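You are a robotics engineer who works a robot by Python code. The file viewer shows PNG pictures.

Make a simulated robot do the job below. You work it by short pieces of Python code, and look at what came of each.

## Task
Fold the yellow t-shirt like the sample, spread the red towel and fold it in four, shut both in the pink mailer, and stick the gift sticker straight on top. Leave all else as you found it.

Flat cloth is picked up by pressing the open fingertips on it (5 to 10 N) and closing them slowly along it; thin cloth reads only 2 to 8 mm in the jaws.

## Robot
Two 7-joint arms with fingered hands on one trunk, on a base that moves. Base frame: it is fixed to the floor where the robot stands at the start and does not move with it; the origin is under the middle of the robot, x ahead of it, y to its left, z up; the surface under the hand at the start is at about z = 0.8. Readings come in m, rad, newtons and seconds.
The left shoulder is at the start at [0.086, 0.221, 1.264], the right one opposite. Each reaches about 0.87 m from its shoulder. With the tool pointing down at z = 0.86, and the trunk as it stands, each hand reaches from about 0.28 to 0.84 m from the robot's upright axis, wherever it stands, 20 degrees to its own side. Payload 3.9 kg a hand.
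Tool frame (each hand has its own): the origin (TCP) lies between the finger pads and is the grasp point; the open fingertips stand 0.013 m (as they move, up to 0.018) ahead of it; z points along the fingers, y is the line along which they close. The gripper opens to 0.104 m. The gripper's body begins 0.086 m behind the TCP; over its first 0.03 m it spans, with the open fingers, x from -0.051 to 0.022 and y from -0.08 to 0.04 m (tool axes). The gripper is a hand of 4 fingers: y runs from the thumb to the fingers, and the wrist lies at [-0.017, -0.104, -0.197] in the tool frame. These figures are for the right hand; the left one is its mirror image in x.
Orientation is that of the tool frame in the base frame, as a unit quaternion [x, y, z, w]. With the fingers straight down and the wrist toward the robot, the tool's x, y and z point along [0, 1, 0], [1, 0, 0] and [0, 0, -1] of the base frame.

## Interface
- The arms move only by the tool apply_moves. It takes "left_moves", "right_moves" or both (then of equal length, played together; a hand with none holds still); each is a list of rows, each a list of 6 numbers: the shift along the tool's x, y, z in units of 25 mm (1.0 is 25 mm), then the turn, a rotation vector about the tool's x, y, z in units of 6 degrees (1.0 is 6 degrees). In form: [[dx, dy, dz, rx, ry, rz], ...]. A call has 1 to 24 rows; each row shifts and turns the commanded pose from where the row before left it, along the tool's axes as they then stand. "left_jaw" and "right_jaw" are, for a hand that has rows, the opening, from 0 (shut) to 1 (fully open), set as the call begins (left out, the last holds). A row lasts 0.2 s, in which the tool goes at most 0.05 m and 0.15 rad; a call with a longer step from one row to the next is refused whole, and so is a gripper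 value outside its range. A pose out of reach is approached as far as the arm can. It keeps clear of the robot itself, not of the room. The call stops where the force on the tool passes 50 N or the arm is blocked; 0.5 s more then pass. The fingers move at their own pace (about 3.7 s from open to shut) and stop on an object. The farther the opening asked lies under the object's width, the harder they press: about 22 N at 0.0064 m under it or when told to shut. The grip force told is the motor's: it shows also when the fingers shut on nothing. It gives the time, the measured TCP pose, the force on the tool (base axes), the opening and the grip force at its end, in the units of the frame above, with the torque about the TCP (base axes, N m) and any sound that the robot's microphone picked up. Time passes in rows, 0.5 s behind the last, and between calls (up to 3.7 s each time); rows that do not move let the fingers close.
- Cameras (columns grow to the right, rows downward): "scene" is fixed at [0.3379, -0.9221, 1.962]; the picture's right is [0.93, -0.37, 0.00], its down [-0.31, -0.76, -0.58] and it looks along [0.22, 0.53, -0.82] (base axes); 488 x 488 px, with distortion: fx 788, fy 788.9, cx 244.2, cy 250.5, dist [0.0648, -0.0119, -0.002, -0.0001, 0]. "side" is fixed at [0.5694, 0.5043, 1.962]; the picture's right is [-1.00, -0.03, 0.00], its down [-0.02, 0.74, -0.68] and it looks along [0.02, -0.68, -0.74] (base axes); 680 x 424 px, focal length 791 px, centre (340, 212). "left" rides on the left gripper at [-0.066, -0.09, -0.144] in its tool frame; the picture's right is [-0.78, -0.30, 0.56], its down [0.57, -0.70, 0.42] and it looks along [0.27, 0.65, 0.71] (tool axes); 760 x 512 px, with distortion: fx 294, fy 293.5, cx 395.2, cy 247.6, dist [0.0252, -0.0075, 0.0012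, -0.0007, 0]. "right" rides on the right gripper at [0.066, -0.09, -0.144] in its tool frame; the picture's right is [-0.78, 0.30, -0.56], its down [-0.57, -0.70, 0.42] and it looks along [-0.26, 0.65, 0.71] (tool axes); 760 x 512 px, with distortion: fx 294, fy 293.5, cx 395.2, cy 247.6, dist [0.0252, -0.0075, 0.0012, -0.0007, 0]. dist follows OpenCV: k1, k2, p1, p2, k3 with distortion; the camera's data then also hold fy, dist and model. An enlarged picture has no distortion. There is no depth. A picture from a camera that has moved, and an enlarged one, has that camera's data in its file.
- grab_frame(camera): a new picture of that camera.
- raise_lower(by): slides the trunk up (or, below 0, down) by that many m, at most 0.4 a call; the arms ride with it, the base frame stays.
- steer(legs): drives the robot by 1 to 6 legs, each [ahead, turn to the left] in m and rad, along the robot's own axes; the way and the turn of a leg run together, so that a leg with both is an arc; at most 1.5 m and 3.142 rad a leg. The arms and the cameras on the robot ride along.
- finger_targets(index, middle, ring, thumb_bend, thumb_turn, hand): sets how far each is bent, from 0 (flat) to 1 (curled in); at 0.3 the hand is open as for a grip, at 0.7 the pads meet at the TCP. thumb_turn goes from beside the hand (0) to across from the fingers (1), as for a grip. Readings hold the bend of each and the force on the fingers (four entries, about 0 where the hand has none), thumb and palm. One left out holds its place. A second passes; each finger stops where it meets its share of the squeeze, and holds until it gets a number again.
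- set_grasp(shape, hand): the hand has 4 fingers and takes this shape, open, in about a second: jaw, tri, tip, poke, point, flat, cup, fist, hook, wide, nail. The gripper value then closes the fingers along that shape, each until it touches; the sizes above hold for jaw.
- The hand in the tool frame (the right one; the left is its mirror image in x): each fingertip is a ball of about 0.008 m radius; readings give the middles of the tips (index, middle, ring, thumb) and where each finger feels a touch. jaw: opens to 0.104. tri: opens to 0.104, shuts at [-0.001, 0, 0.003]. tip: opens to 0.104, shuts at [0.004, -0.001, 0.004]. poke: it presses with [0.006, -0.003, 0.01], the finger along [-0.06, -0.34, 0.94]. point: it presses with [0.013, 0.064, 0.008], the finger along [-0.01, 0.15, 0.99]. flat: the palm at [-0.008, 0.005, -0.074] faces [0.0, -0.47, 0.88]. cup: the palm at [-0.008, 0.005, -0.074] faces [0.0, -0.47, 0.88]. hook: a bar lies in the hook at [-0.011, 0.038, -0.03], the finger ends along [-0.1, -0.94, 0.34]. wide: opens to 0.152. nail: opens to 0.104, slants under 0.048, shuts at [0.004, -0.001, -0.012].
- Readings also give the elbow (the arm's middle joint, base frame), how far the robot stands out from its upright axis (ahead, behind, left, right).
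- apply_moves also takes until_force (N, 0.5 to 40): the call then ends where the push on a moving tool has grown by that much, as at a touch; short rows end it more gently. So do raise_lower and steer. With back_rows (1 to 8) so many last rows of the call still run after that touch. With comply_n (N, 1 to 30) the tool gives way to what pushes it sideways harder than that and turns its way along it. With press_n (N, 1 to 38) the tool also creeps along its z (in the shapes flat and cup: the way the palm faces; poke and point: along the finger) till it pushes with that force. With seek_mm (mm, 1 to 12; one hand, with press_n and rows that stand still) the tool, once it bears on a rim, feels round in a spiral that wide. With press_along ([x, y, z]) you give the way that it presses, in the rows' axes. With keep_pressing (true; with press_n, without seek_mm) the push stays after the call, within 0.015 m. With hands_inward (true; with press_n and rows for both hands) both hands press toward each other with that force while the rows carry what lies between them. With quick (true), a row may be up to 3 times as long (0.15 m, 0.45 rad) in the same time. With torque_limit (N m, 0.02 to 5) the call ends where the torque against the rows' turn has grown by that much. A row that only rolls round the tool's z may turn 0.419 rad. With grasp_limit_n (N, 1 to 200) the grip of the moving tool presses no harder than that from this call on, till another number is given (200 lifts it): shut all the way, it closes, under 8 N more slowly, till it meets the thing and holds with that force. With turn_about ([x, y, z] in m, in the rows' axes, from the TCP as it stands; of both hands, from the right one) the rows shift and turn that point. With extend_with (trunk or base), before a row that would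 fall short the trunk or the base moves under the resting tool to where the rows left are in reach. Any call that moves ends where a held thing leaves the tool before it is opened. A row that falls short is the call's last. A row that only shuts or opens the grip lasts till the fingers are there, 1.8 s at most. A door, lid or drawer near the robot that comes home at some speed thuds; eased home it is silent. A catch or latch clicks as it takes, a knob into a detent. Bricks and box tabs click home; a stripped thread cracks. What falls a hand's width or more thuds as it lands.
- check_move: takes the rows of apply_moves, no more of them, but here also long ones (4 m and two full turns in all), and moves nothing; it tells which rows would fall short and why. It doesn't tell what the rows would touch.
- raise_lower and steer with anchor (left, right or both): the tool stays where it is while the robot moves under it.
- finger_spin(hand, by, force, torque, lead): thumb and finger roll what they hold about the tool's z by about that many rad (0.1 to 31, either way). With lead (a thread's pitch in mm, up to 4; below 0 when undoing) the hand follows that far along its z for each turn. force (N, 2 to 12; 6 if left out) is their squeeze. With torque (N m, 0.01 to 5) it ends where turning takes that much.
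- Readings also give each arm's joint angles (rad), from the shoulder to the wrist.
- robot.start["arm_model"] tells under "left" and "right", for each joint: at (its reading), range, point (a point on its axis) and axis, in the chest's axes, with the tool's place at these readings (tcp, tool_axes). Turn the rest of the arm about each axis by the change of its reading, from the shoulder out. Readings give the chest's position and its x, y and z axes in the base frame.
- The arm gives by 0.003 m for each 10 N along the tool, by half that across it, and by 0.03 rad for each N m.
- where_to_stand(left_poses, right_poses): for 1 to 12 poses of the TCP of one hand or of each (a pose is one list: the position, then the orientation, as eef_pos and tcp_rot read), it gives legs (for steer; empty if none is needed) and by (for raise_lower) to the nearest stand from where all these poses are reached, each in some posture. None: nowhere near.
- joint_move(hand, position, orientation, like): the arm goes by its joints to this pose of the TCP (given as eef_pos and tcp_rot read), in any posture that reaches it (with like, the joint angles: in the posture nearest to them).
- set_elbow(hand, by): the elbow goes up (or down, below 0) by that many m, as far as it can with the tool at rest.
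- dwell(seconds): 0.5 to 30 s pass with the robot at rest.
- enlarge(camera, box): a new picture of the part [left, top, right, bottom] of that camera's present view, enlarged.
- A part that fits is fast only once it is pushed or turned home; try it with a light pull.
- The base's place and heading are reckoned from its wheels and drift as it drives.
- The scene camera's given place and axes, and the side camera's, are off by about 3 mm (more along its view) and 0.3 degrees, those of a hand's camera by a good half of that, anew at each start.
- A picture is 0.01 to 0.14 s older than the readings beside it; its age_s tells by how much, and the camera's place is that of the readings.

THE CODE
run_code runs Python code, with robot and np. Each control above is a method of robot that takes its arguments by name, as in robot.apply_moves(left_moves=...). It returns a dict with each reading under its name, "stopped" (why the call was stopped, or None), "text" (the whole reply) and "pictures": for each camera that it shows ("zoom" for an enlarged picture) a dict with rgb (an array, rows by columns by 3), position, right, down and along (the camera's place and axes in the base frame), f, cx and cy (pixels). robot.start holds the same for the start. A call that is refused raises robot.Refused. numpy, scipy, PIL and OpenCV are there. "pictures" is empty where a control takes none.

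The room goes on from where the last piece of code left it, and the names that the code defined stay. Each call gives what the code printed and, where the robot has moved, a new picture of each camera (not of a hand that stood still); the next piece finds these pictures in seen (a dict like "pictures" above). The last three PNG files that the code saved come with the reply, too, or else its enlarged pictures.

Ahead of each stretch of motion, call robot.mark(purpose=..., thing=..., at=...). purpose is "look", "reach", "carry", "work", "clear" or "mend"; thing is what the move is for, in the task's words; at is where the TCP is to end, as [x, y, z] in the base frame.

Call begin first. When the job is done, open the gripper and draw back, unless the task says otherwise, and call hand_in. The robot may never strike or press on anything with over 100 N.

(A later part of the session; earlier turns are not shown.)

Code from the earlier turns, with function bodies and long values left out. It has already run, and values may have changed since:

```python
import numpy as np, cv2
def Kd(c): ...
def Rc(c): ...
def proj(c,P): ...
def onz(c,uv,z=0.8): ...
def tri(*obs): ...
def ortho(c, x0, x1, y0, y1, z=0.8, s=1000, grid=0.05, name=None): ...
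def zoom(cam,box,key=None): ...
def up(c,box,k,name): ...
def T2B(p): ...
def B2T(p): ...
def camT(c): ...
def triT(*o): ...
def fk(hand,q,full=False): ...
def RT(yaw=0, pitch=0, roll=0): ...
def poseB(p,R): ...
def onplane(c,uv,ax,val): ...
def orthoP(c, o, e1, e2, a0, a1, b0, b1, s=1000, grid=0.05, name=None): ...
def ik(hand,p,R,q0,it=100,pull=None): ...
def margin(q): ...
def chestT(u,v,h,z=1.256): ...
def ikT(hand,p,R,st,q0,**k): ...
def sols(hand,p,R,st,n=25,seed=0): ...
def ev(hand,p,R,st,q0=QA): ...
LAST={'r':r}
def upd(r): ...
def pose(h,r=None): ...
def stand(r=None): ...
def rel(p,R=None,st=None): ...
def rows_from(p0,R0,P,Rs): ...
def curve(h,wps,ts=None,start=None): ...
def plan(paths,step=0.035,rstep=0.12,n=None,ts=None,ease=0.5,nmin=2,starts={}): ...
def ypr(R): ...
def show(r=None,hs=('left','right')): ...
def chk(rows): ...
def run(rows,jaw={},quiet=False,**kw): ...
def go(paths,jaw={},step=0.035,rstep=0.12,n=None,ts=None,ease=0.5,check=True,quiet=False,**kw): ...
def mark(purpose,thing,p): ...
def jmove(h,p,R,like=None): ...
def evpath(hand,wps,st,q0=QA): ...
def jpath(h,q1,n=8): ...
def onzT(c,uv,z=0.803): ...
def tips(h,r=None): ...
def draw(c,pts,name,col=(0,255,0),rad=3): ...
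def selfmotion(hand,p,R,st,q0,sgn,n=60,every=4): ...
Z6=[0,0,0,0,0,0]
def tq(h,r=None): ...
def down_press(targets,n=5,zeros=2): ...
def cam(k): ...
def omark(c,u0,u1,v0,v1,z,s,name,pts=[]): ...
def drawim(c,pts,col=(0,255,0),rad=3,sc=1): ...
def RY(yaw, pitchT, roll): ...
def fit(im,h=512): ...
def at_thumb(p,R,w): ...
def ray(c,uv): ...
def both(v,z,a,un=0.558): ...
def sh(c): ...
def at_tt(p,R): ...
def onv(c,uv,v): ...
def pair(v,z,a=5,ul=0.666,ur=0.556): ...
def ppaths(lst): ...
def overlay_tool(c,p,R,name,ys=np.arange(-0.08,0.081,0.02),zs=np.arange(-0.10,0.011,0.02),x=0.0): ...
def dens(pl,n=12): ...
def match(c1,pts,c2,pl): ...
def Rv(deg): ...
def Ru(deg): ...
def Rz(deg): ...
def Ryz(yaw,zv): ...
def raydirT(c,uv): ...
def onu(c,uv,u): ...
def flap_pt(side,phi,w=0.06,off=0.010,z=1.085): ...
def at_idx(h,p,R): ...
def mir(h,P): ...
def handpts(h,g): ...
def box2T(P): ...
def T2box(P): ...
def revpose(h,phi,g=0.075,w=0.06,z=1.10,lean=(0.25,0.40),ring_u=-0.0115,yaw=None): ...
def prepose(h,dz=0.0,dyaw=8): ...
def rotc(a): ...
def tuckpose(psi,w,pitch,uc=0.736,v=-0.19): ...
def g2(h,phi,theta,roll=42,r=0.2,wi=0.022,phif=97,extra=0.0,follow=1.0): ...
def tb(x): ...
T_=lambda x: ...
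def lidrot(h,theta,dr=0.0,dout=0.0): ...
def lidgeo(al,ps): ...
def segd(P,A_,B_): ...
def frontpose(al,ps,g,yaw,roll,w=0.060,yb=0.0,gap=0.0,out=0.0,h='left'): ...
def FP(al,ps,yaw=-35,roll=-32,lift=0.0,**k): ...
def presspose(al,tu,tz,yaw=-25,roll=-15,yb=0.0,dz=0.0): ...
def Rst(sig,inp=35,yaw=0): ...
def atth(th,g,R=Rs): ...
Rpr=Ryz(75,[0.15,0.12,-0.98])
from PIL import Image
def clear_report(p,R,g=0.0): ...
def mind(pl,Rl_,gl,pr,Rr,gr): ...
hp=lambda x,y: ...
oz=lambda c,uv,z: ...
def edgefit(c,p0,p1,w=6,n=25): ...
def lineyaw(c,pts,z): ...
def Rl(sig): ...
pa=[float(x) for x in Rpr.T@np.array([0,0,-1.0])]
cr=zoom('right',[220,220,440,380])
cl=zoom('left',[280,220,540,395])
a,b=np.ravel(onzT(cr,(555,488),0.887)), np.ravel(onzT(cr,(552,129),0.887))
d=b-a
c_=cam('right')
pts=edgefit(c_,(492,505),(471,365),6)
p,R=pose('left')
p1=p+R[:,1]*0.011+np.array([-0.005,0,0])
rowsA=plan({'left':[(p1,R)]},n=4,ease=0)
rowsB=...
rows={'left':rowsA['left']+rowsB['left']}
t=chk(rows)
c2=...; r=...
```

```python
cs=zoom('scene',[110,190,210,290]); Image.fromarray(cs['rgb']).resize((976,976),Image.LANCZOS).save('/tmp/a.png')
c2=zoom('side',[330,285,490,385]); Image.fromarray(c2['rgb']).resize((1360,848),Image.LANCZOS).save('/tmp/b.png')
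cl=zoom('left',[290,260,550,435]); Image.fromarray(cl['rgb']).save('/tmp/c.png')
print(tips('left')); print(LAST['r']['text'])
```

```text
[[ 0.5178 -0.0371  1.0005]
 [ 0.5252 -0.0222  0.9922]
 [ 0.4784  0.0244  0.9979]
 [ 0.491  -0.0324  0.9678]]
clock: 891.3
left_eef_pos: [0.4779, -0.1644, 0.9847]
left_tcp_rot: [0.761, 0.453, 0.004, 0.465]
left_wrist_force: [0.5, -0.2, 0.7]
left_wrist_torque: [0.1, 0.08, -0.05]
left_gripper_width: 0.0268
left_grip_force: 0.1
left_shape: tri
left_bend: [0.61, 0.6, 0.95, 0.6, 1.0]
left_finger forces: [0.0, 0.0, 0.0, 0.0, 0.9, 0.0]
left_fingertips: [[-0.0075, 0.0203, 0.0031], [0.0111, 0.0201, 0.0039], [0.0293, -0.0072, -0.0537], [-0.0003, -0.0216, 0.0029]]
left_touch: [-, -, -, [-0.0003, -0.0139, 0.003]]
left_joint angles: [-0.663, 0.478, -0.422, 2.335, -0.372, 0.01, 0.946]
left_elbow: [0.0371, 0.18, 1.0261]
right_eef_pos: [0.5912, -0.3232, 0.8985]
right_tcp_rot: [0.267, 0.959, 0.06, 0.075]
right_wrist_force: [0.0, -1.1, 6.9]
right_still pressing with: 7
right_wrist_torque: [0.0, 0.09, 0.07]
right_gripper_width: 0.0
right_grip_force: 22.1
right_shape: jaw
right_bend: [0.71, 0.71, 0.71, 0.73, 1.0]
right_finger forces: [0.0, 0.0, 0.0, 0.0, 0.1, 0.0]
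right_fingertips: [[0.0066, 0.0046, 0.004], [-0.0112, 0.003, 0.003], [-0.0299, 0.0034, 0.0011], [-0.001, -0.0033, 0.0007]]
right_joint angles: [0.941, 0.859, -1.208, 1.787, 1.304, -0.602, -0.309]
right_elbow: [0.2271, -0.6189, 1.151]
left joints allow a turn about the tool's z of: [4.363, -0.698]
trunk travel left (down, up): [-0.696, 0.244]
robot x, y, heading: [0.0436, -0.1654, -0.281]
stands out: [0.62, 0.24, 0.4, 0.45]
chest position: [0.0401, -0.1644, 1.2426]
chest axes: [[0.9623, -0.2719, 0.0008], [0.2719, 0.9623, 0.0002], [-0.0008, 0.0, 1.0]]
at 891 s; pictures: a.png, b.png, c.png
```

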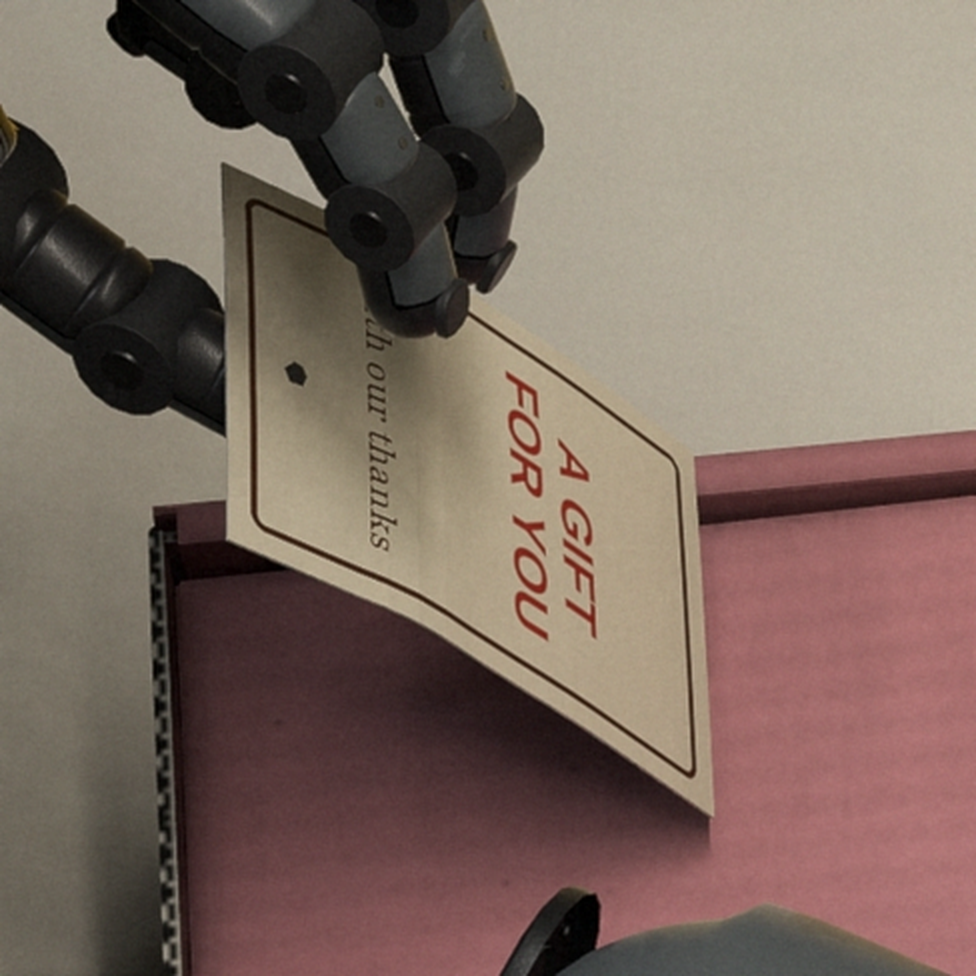

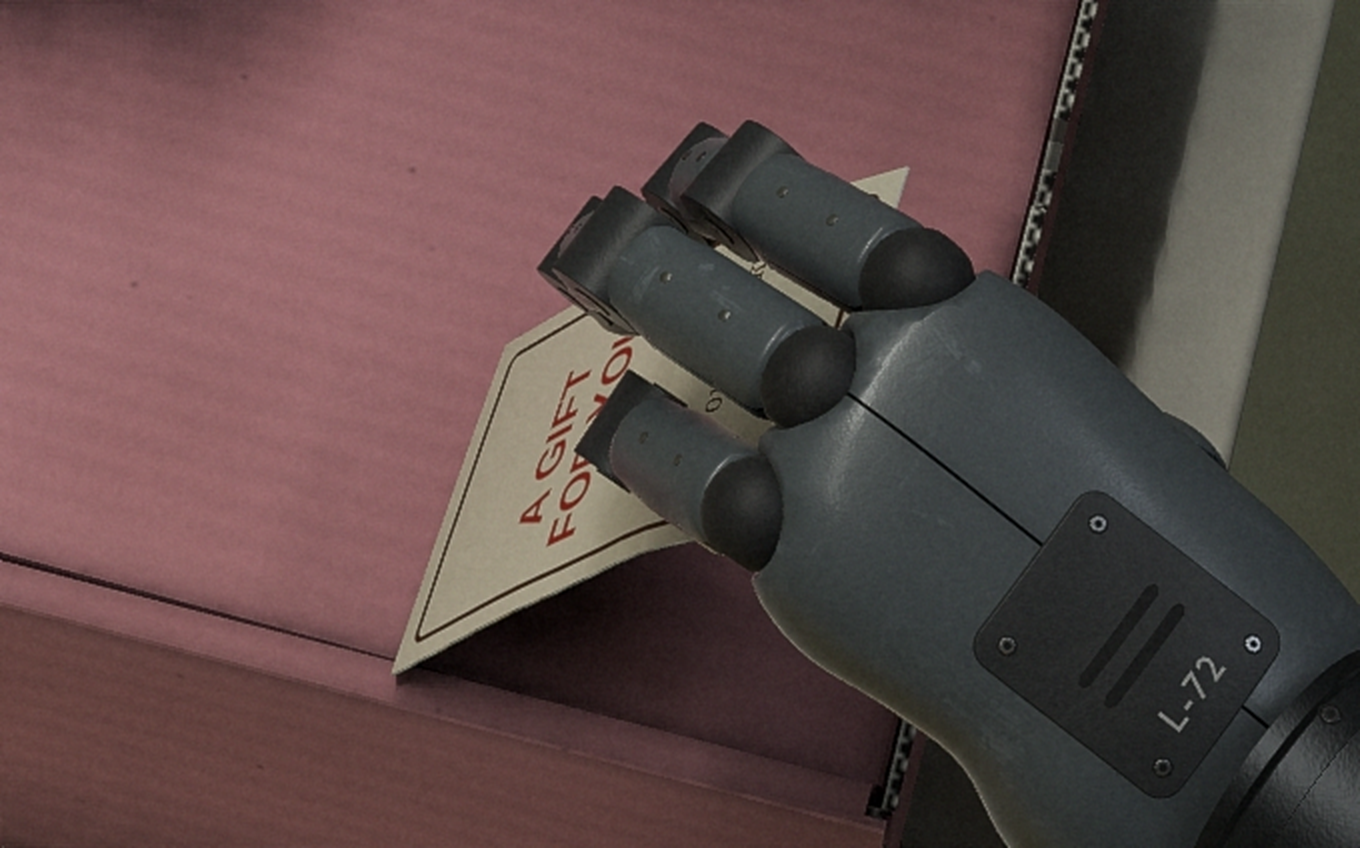

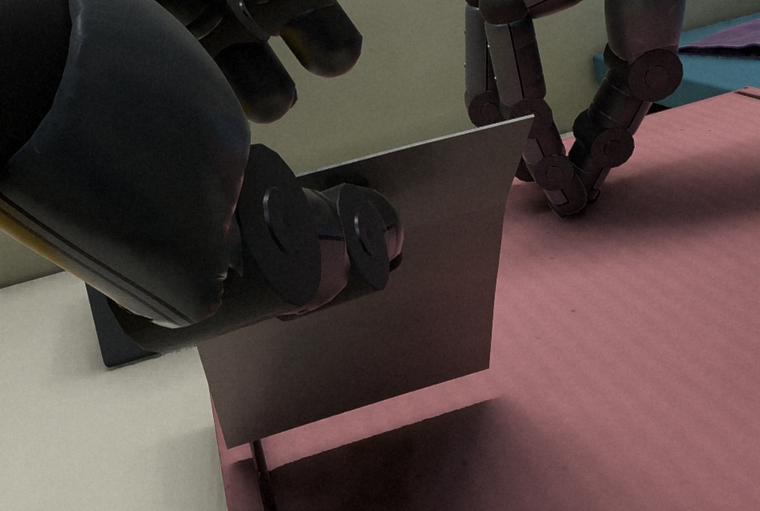

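```python
S=sh(cs); S2=sh(c2)
NR=triT((S,hp(227,540)),(S2,hp(909,167)),(cl,(534,116))); print('NR',NR)
FR=triT((S,hp(713,817)),(S2,hp(504,345)),(cl,(489,368))); print('FR',FR)
FL=triT((S,hp(694,448)),(S2,hp(391,675)),(cl,(228,449))); print('FL',FL)
KR=triT((S,hp(415,620)),(cl,(504,208))); print('KR',KR)
NRb=triT((S,hp(227,540)),(cl,(534,116)))[0]; FRb2=triT((S,hp(713,817)),(cl,(489,368)))[0]
d=FL[0]-FR[0]; print('far edge',d,np.linalg.norm(d),np.degrees(np.arctan2(-d[0],d[1])),np.degrees(np.arctan2(d[2],d[1])))
d=FRb2-KR[0]; print('main',d,np.linalg.norm(d),np.degrees(np.arctan2(-d[2],d[0])))
d=KR[0]-NRb; print('tab',d,np.linalg.norm(d),np.degrees(np.arctan2(-d[2],d[0])))
```

```text
NR (array([ 0.4874, -0.0724,  0.9823]), [0.0023, 0.0018, 0.0035])
FR (array([ 0.558 , -0.0735,  0.8944]), [0.0029, 0.0017, 0.0038])
FL (array([0.559 , 0.0024, 0.8943]), [0.0022, 0.0014, 0.0029])
KR (array([ 0.5143, -0.0706,  0.9542]), [0.0027, 0.0027])
far edge [ 0.0009  0.0759 -0.0002] 0.07589902431423123 -0.7127010275603655 -0.14214926507567585
main [ 0.0439 -0.0017 -0.0611] 0.0753119202339052 54.295318683754395
tab [ 0.0269  0.0005 -0.0269] 0.038017457506658525 44.95098809627988
at 891 s; pictures: none, as the robot has not moved
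```

```python
def Rl(sig): return Rz(3.2)@Ru(-0.8)@Rst(sig)
print(clear_report((0.578,-0.148,0.920),Rl(45),0.027))
LA=[((0.535,-0.065,0.998),Rl(45)),((0.590,-0.130,0.996),Rl(45)),((0.610,-0.148,0.980),Rl(45))]
RA=[((0.660,-0.155,0.912),Rpr),((0.685,-0.175,0.928),Rpr),((0.700,-0.190,0.932),Rpr)]
LB=[((0.589,-0.148,0.955),Rl(45)),((0.581,-0.148,0.936),Rl(45)),((0.578,-0.148,0.921),Rl(45))]
RB=[((0.685,-0.178,0.930),Rpr),((0.665,-0.162,0.924),Rpr),((0.648,-0.153,0.912),Rpr)]
a=plan({'left':LA,'right':RA},n=11,ease=0.7); b=plan({'left':LB,'right':RB},n=10,ease=0.6,starts={'left':LA[-1],'right':RA[-1]})
rows={h:a[h]+b[h] for h in a}; print(chk(rows))
for l_,r_ in zip(LA+LB,RA+RB): print(mind(l_[0],l_[1],0.027,r_[0],r_[1],0))
print(mind(LB[-1][0],LB[-1][1],0.027,(0.646,-0.153,0.899),Rpr,0))
print(np.abs(np.array(rows['left'])).max(0))
```

```text
[(np.float64(0.007), 'thumb', [0.565, -0.151, 0.903]), (np.float64(0.01), 'tMCP', [0.511, -0.123, 0.912]), (np.float64(0.012), 'tIP', [0.543, -0.137, 0.911]), (np.float64(0.02), 'then', [0.479, -0.095, 0.93]), (np.float64(0.025), 'r', [0.605, -0.119, 0.921])]
every row is in reach
(np.float64(0.094), 'i', 'iM')
(np.float64(0.045), 'i', 'iM')
(np.float64(0.043), 'i', 'iM')
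(np.float64(0.048), 'm', 'iP')
(np.float64(0.04), 'r', 'iP')
(np.float64(0.028), 'r', 'i')
(np.float64(0.019), 'r', 'iP')
[0.3596 0.3828 0.7076 0.016  0.0519 0.0502]
at 891 s; pictures: scene, side
```

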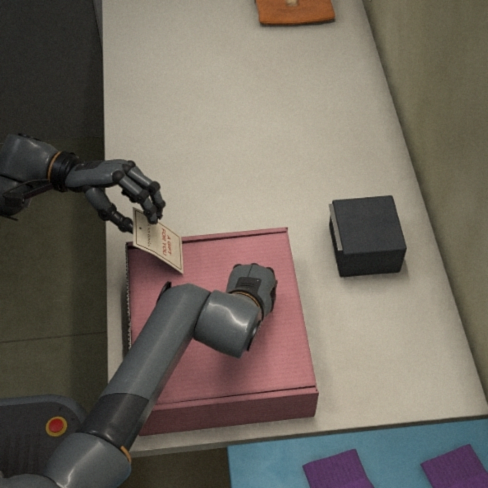

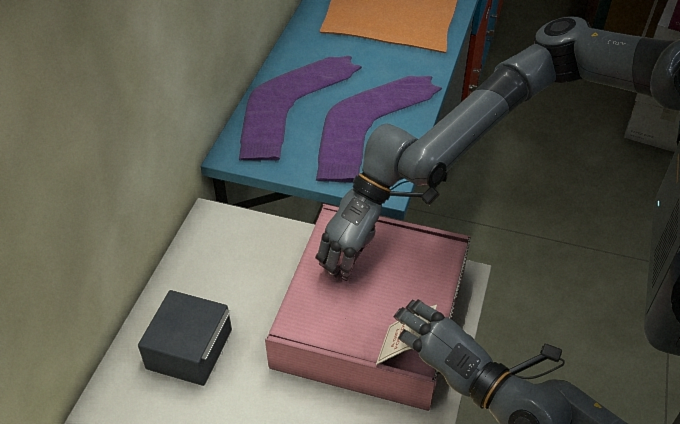

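```python
mark('mend','gift sticker',(0.610,-0.148,0.982))
LA[-1]=((0.610,-0.148,0.982),Rl(45))
r=go({'left':LA,'right':RA},n=11,ease=0.7)
c2=zoom('side',[300,220,460,320]); Image.fromarray(c2['rgb']).resize((1360,848),Image.LANCZOS).save('/tmp/b.png')
cl=zoom('left',[290,260,550,435]); Image.fromarray(cl['rgb']).save('/tmp/c.png')
```

```text
left [ 0.6105 -0.147   0.982 ] (np.float64(3.9), array([ 0.607, -0.549, -0.575])) F [ 0.  -0.1  0.5] w 0.0239 g 0.0 ff [0.1, 0.0, 0.0, 0.0, 0.9, 0.0] elb [0.1  0.09 0.96] q [-0.25  0.11 -0.59  2.01 -0.48 -0.24  0.86]
right [ 0.6994 -0.1904  0.928 ] (np.float64(74.9), array([ 0.147,  0.115, -0.982])) F [-0.  -0.2  0.3] w 0.0 g 3.3 ff [0.0, 0.0, 0.1, 0.0, 0.1, 0.0] elb [ 0.39 -0.54  1.17] q [ 0.99  0.88 -1.12  1.67  1.55 -0.7  -0.54]
   left_touch : [None, None, None, [-0.0012, -0.014, 0.0042]]
   left joints allow a turn about the tool's z of : [5.934, -0.175]
   right joints allow a turn about the tool's z of : [1.92, -2.618]
t 894.8 stand [ 0.086 -0.148 -0.5    1.243]
at 895 s; pictures: scene, right, left, side, b.png, c.png
```

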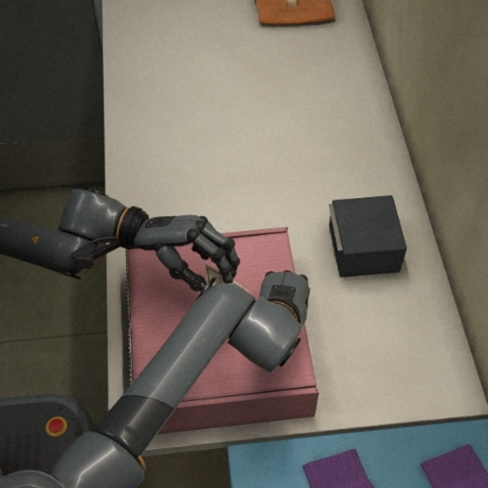

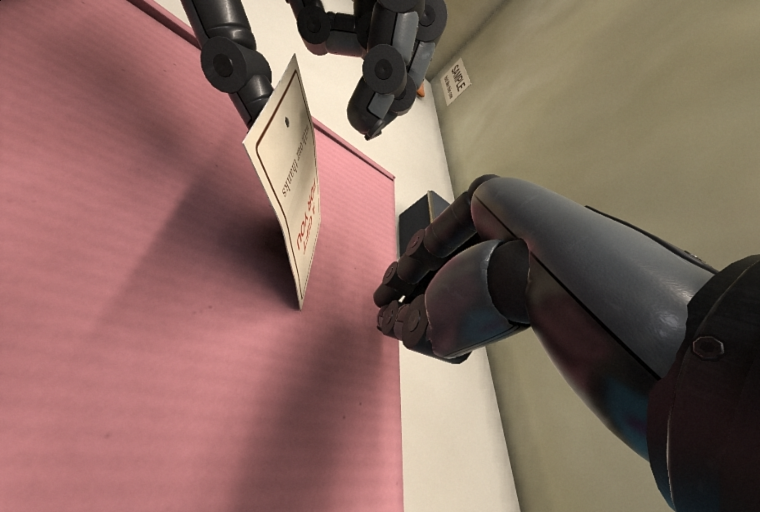

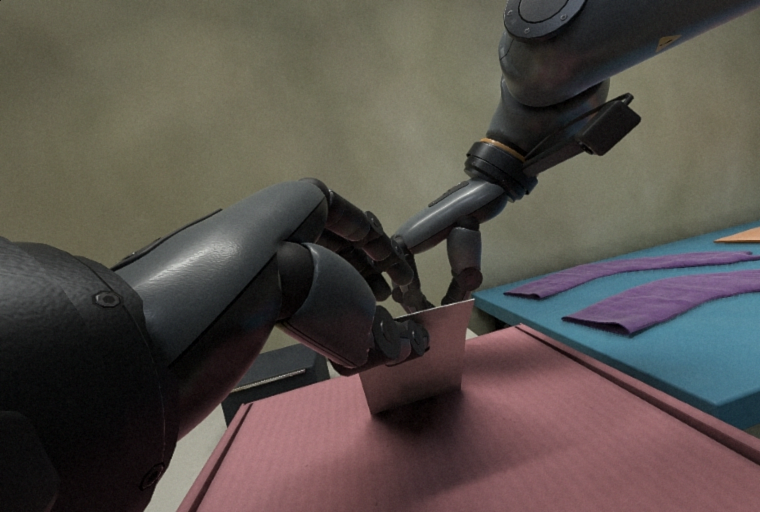

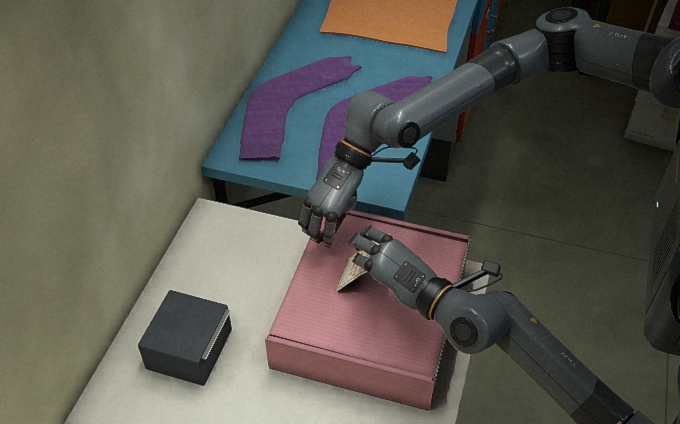

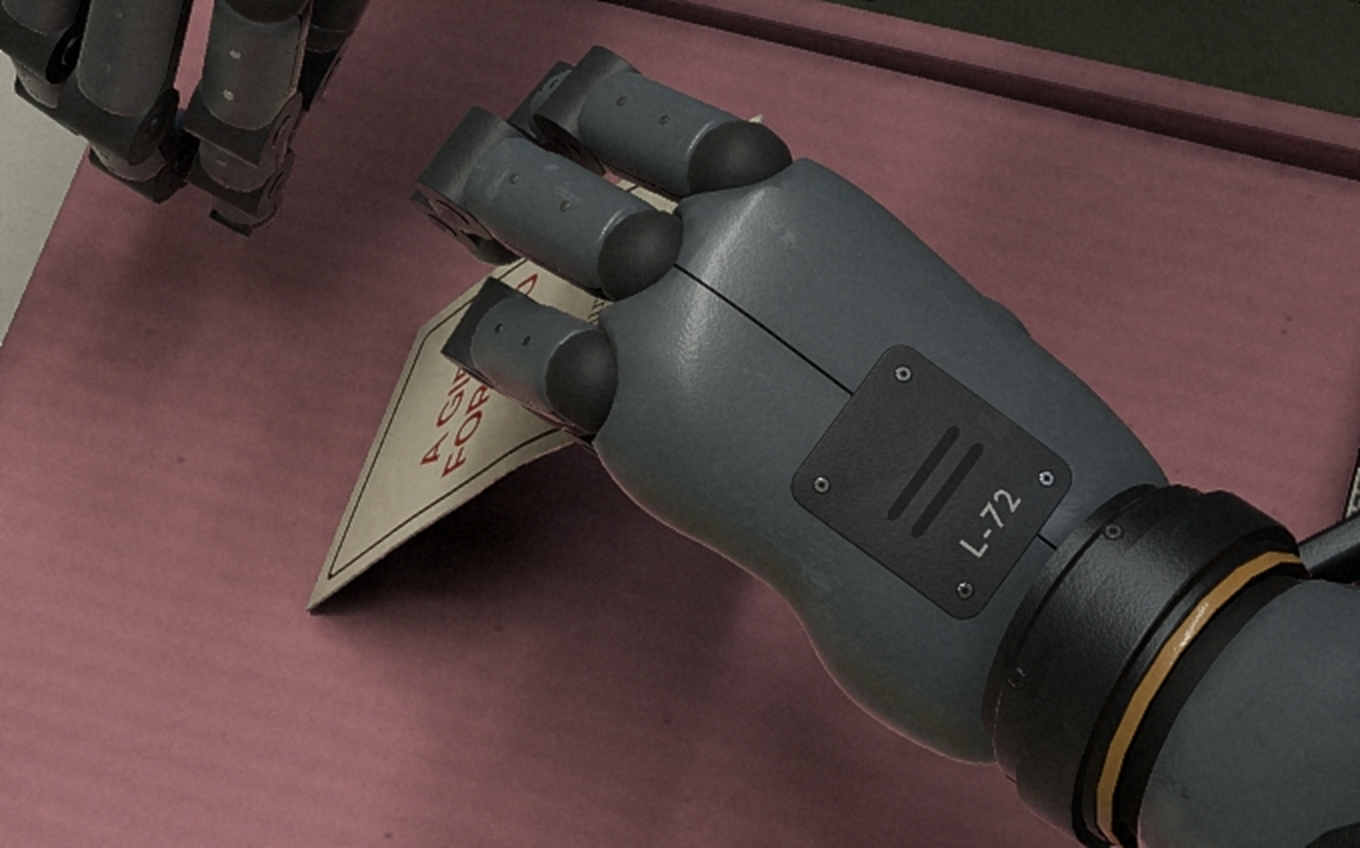

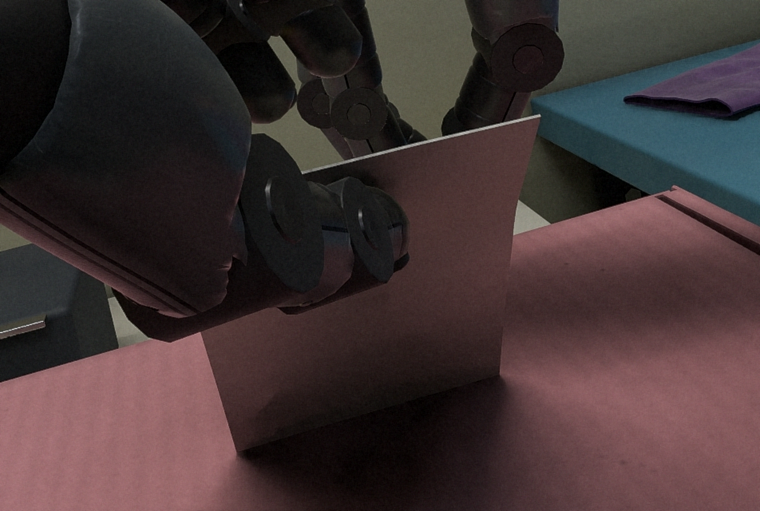

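```python
S2=sh(c2)
FL=triT((S2,hp(307,610)),(cl,(236,453))); FR=triT((S2,hp(418,330)),(cl,(500,376))); print(FL,FR)
d=FL[0]-FR[0]; print('far edge',d,np.linalg.norm(d),np.degrees(np.arctan2(-d[0],d[1])),np.degrees(np.arctan2(d[2],d[1])))
print(lineyaw(S2,edgefit(c2,hp(311,600),hp(414,340),4),0.891))
```

```text
(array([ 0.6606, -0.1145,  0.8923]), [0.0016, 0.0016]) (array([ 0.6606, -0.1892,  0.892 ]), [0.0017, 0.0017])
far edge [-0.      0.0747  0.0002] 0.07471595051503291 0.019303538392202974 0.1796420537382136
(array([ 0.6617, -0.1543,  0.891 ]), np.float64(-0.19270405659160872), np.float64(0.06994524115543452), np.float64(0.0004010578334751899))
at 895 s; pictures: none, as the robot has not moved
```

```python
def Rl(sig): return Rz(3.9)@Ru(-0.8)@Rst(sig)
LB=[((0.607,-0.148,0.974),Rl(45)),((0.590,-0.148,0.955),Rl(45)),((0.581,-0.148,0.936),Rl(45)),((0.578,-0.148,0.921),Rl(45))]
RB=[((0.694,-0.186,0.929),Rpr),((0.685,-0.178,0.929),Rpr),((0.665,-0.162,0.924),Rpr),((0.647,-0.153,0.910),Rpr)]
mark('carry','gift sticker',(0.578,-0.148,0.921))
r=go({'left':LB,'right':RB},n=11,ease=0.6)
c2=zoom('side',[300,220,460,320]); Image.fromarray(c2['rgb']).resize((1360,848),Image.LANCZOS).save('/tmp/b.png')
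cr=zoom('right',[220,220,440,380]); Image.fromarray(cr['rgb']).save('/tmp/a.png')
cl=zoom('left',[290,260,550,435]); Image.fromarray(cl['rgb']).save('/tmp/c.png')
```

```text
left [ 0.5789 -0.148   0.9216] (np.float64(5.1), array([ 0.623, -0.538, -0.569])) F [ 0.2 -0.   0.7] w 0.0272 g 0.1 ff [0.0, 0.0, 0.0, 0.0, 0.9, 0.0] elb [0.06 0.05 0.97] q [-0.43 -0.01 -0.56  1.91 -0.55 -0.    0.78]
right [ 0.6465 -0.1529  0.9102] (np.float64(74.9), array([ 0.147,  0.125, -0.981])) F [ 0.3 -0.2  0.4] w 0.0 g 2.4 ff [0.0, 0.1, 0.1, 0.1, 0.0, 0.0] elb [ 0.38 -0.54  1.16] q [ 0.94  0.9  -1.2   1.85  1.29 -0.6  -0.26]
   left_touch : [None, None, None, [-0.0013, -0.0142, 0.0026]]
   left joints allow a turn about the tool's z of : [5.934, 0.0]
   right joints allow a turn about the tool's z of : [2.618, -2.967]
t 897.5 stand [ 0.086 -0.148 -0.5    1.243]
at 898 s; pictures: scene, right, left, side, b.png, a.png, c.png
```

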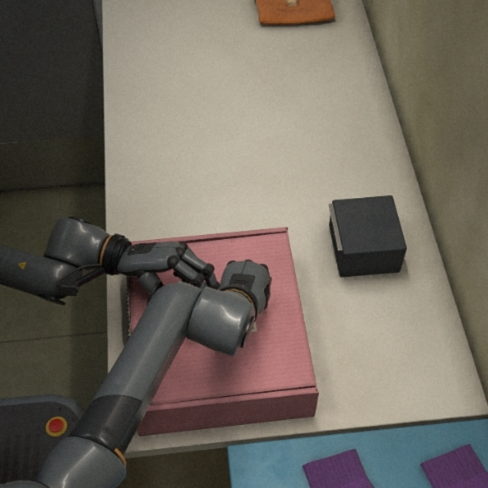

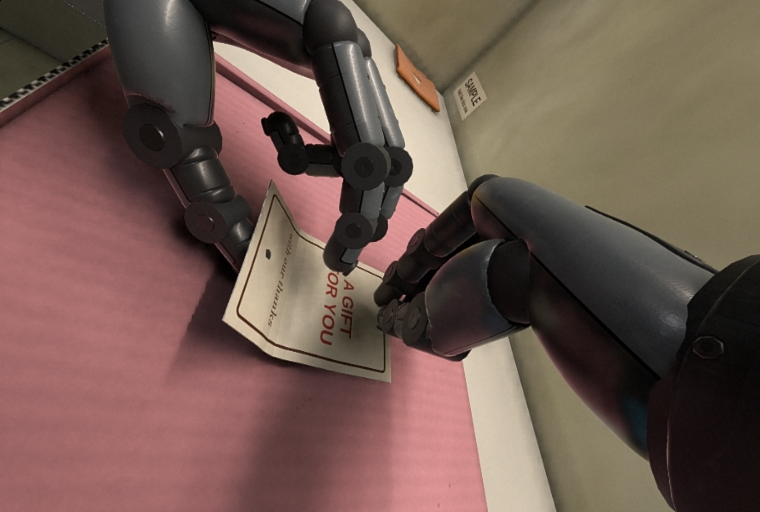

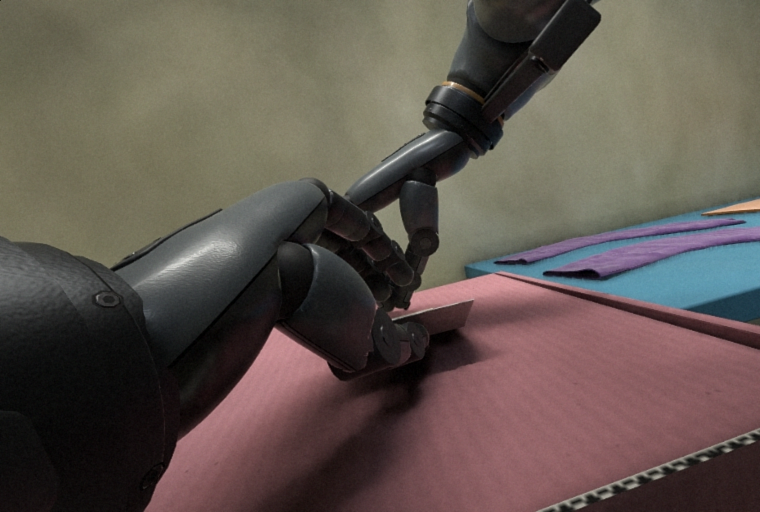

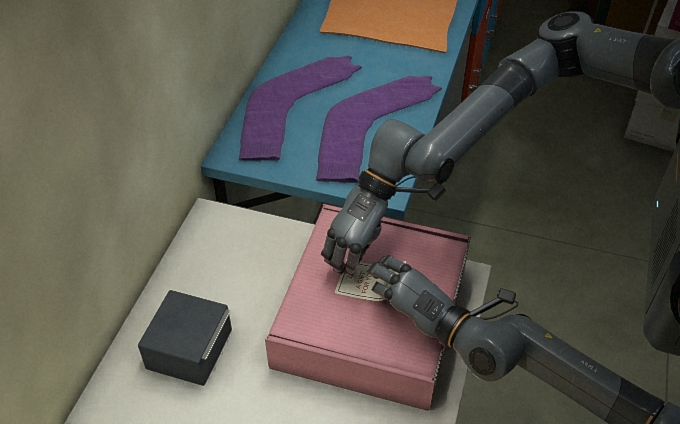

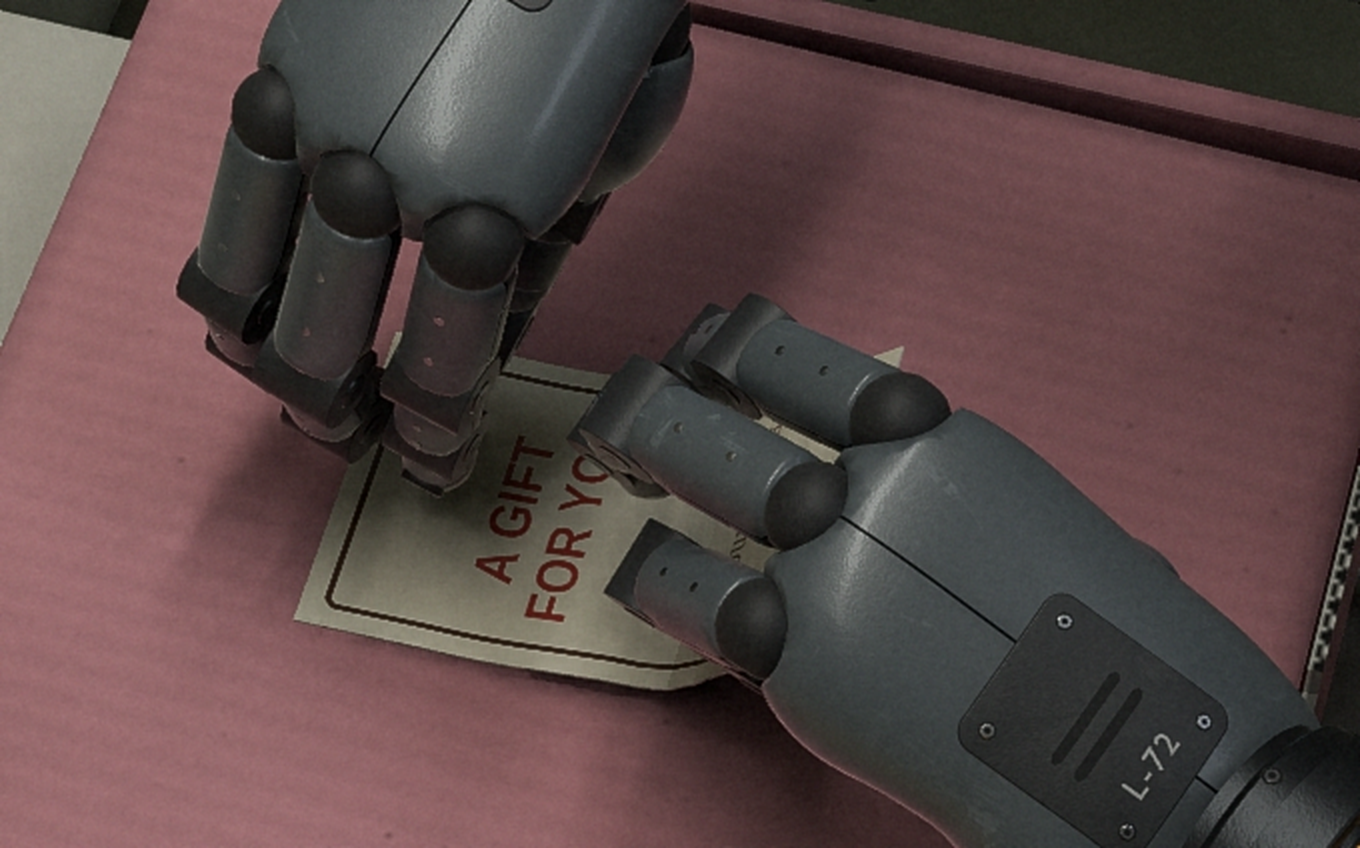

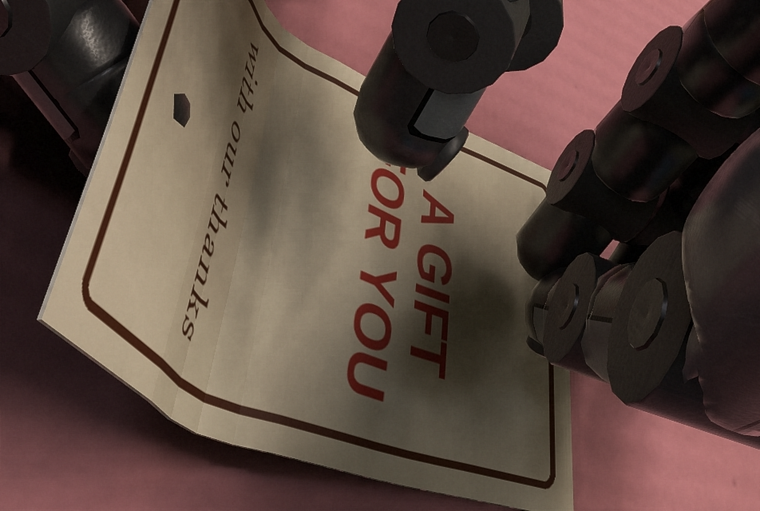

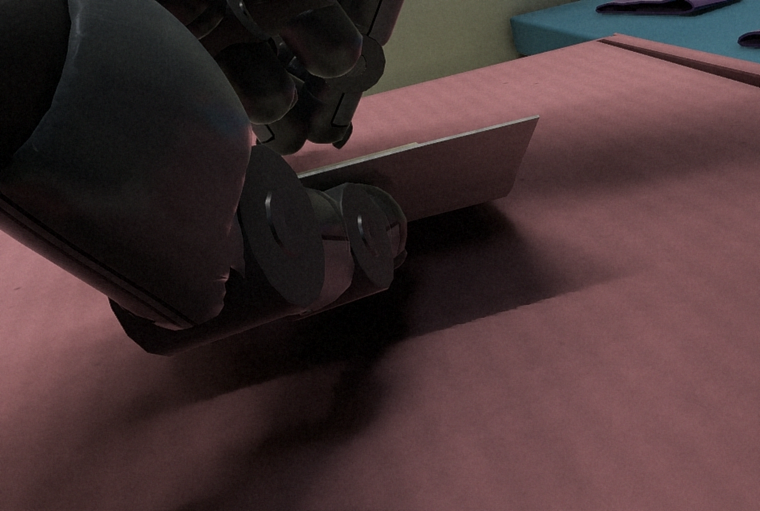

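```python
S2=sh(c2)
print(oz(c2,hp(292,620),0.887),oz(c2,hp(397,331),0.887))
print(lineyaw(S2,edgefit(c2,hp(296,610),hp(345,470),4),0.887))
c_=cam('right'); print(np.ravel(onzT(c_,(390,382),0.887)), triT((c_,(223,320)),(S2,hp(904,346))))
print(tips('right')); print(tips('left'))
```

```text
[ 0.6647 -0.1168  0.887 ] [ 0.6664 -0.1938  0.887 ]
(array([ 0.6652, -0.1376,  0.887 ]), np.float64(1.2971319084765298), np.float64(0.03656890273760797), np.float64(7.115072680617265e-05))
[ 0.667  -0.1879  0.887 ] (array([ 0.5604, -0.1936,  0.9209]), [0.0004, 0.0004])
[[ 0.6417 -0.1461  0.9064]
 [ 0.6586 -0.1524  0.9084]
 [ 0.6761 -0.1577  0.9129]
 [ 0.6448 -0.1578  0.9083]]
[[ 0.5925 -0.1547  0.9374]
 [ 0.5993 -0.1395  0.929 ]
 [ 0.5506 -0.0949  0.9349]
 [ 0.565  -0.1517  0.9048]]
at 898 s; pictures: none, as the robot has not moved
```

```python
def Rl(sig): return Rz(3.2)@Ru(-0.8)@Rst(sig)
mark('work','gift sticker',(0.643,-0.154,0.898))
r=go({'left':[((0.577,-0.147,0.919),Rl(45))],'right':[((0.643,-0.154,0.904),Rpr)]},n=2,quiet=True)
rows=plan({'right':[((0.643,-0.154,0.900),Rpr)]},n=2,ease=0)
r=run({'right':rows['right']+[Z6]*5},press_n=10,press_along=pa,keep_pressing=True)
print(tips('right'))
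c2=zoom('side',[300,220,460,320]); Image.fromarray(c2['rgb']).resize((1360,848),Image.LANCZOS).save('/tmp/b.png')
cr=zoom('right',[210,220,450,390]); Image.fromarray(cr['rgb']).save('/tmp/a.png')
cl=zoom('left',[290,260,550,435]); Image.fromarray(cl['rgb']).save('/tmp/c.png')
```

```text
left [ 0.5759 -0.1478  0.9192] (np.float64(4.1), array([ 0.613, -0.548, -0.569])) F [ 0.3 -0.7  0.9] w 0.0272 g 0.1 ff [0.1, 0.0, 0.1, 0.1, 0.8, 0.0] elb [0.06 0.06 0.97] q [-0.43  0.01 -0.56  1.9  -0.54  0.    0.79]
right [ 0.6433 -0.1532  0.8985] (np.float64(75.0), array([ 0.153,  0.133, -0.979])) F [-0.7 -2.1 10. ] w 0.0 g 22.3 ff [0.0, 0.1, 0.0, 0.1, 0.0, 0.0] elb [ 0.38 -0.54  1.15] q [ 0.92  0.89 -1.21  1.84  1.26 -0.58 -0.27]
   left_mean force : [0.29, -0.56, 0.96]
   left_touch : [None, None, None, [-0.0022, -0.0136, 0.0008]]
   right_mean force : [-1.31, -1.69, 9.25]
   right_still pressing with : 10
   right joints allow a turn about the tool's z of : [2.618, -2.967]
t 900.3 stand [ 0.086 -0.148 -0.5    1.243]
[[ 0.6377 -0.1488  0.8951]
 [ 0.6554 -0.1526  0.8968]
 [ 0.6729 -0.158   0.9013]
 [ 0.6449 -0.1567  0.8968]]
at 900 s; pictures: scene, right, side, b.png, a.png, c.png
```

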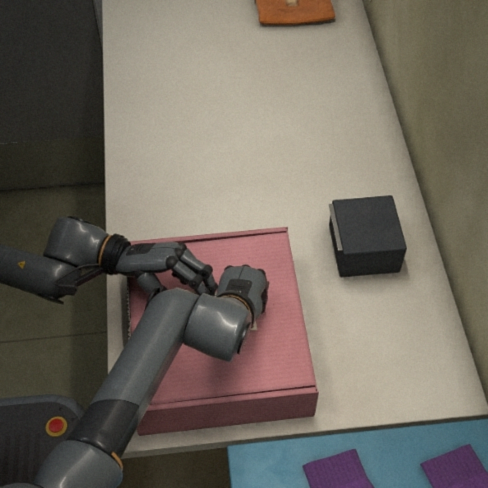

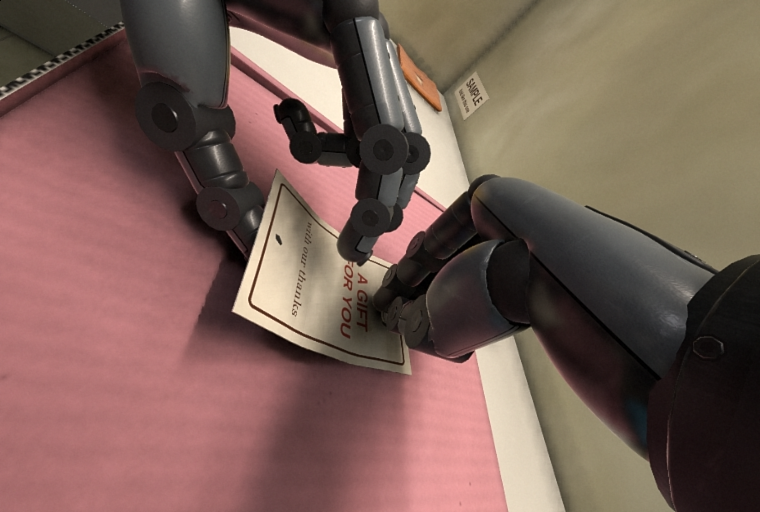

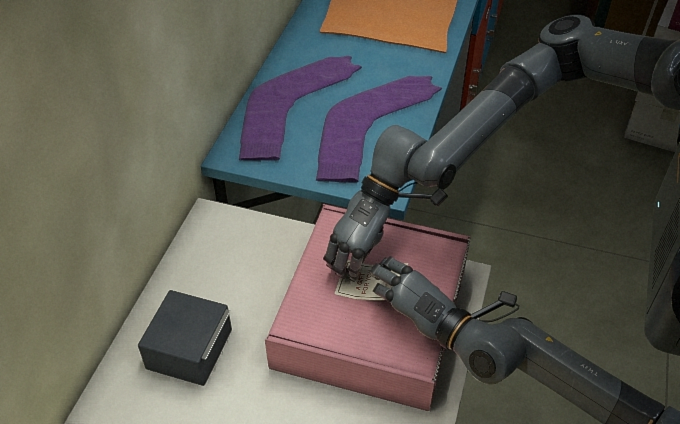

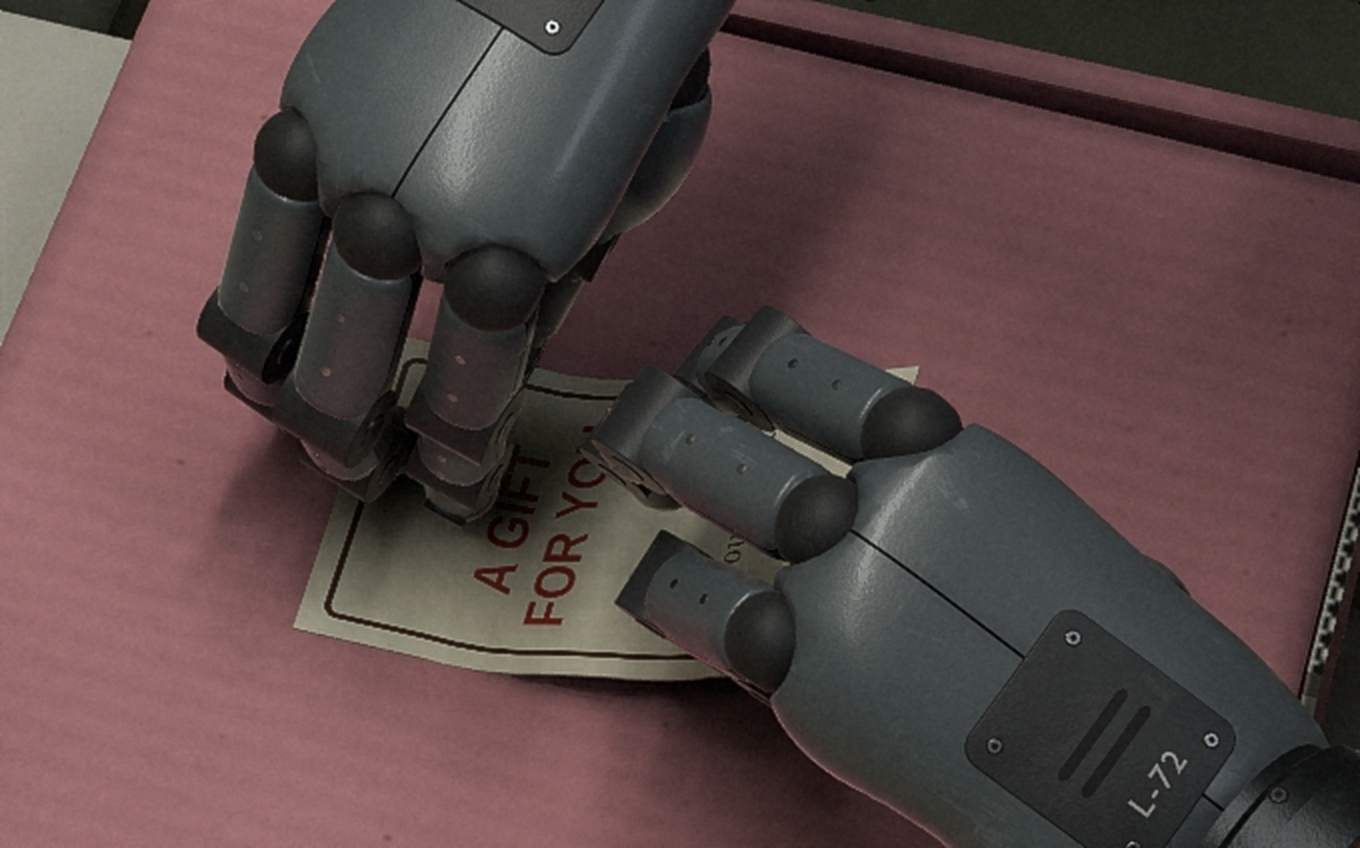

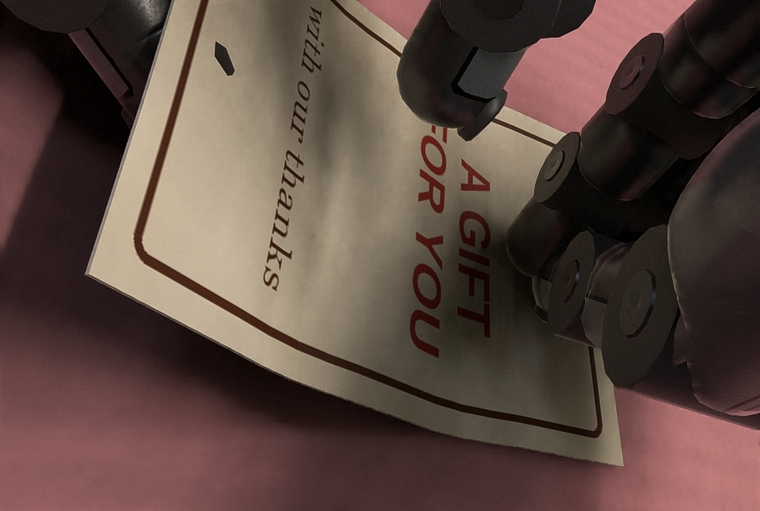

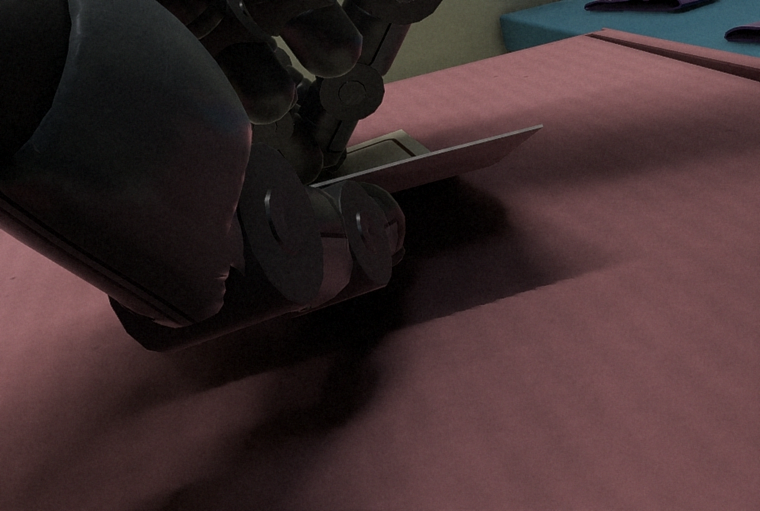

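```python
print(lineyaw(sh(c2),edgefit(c2,hp(296,618),hp(335,500),4),0.887))
mark('clear','gift sticker',(0.540,-0.148,0.924))
r=go({'left':[((0.540,-0.148,0.924),Rl(45))]},n=6,ease=0.2,until_force=6)
c2=zoom('side',[300,220,460,320]); Image.fromarray(c2['rgb']).resize((1360,848),Image.LANCZOS).save('/tmp/b.png')
cr=zoom('right',[150,180,450,400]); Image.fromarray(cr['rgb']).save('/tmp/a.png')
```

```text
(array([ 0.6649, -0.1327,  0.887 ]), np.float64(2.2673098219474355), np.float64(0.030566317644766475), np.float64(7.07284551769805e-05))
STOPPED: stopped in row 2 (left hand): the force on the tool changed by as much as was asked; the commanded pose now lies on the row's line, as far along as the tool got
left [ 0.5731 -0.1468  0.9185] (np.float64(4.2), array([ 0.615, -0.546, -0.57 ])) F [0.2 1.2 0.7] w 0.0251 g 0.0 ff [0.0, 0.0, 0.0, 0.0, 0.5, 0.0] elb [0.05 0.06 0.97] q [-0.44  0.01 -0.57  1.91 -0.54  0.01  0.78]
right [ 0.6426 -0.1519  0.8985] (np.float64(75.0), array([ 0.153,  0.133, -0.979])) F [-1.2 -1.2  9.8] w 0.0 g 22.1 ff [0.1, 0.0, 0.0, 0.0, 0.0, 0.1] elb [ 0.38 -0.54  1.15] q [ 0.92  0.89 -1.22  1.84  1.26 -0.58 -0.27]
   left_touch : [None, None, None, [0.0002, -0.0142, 0.002]]
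   right_still pressing with : 10
   left joints allow a turn about the tool's z of : [5.934, 0.0]
   stopped in row 2 (left hand) : the force on the tool changed by as much as was asked; the commanded pose now lies on the row's line, as far along as the tool got
t 901.3 stand [ 0.086 -0.148 -0.5    1.243]
at 901 s; pictures: scene, side, b.png, a.png
```

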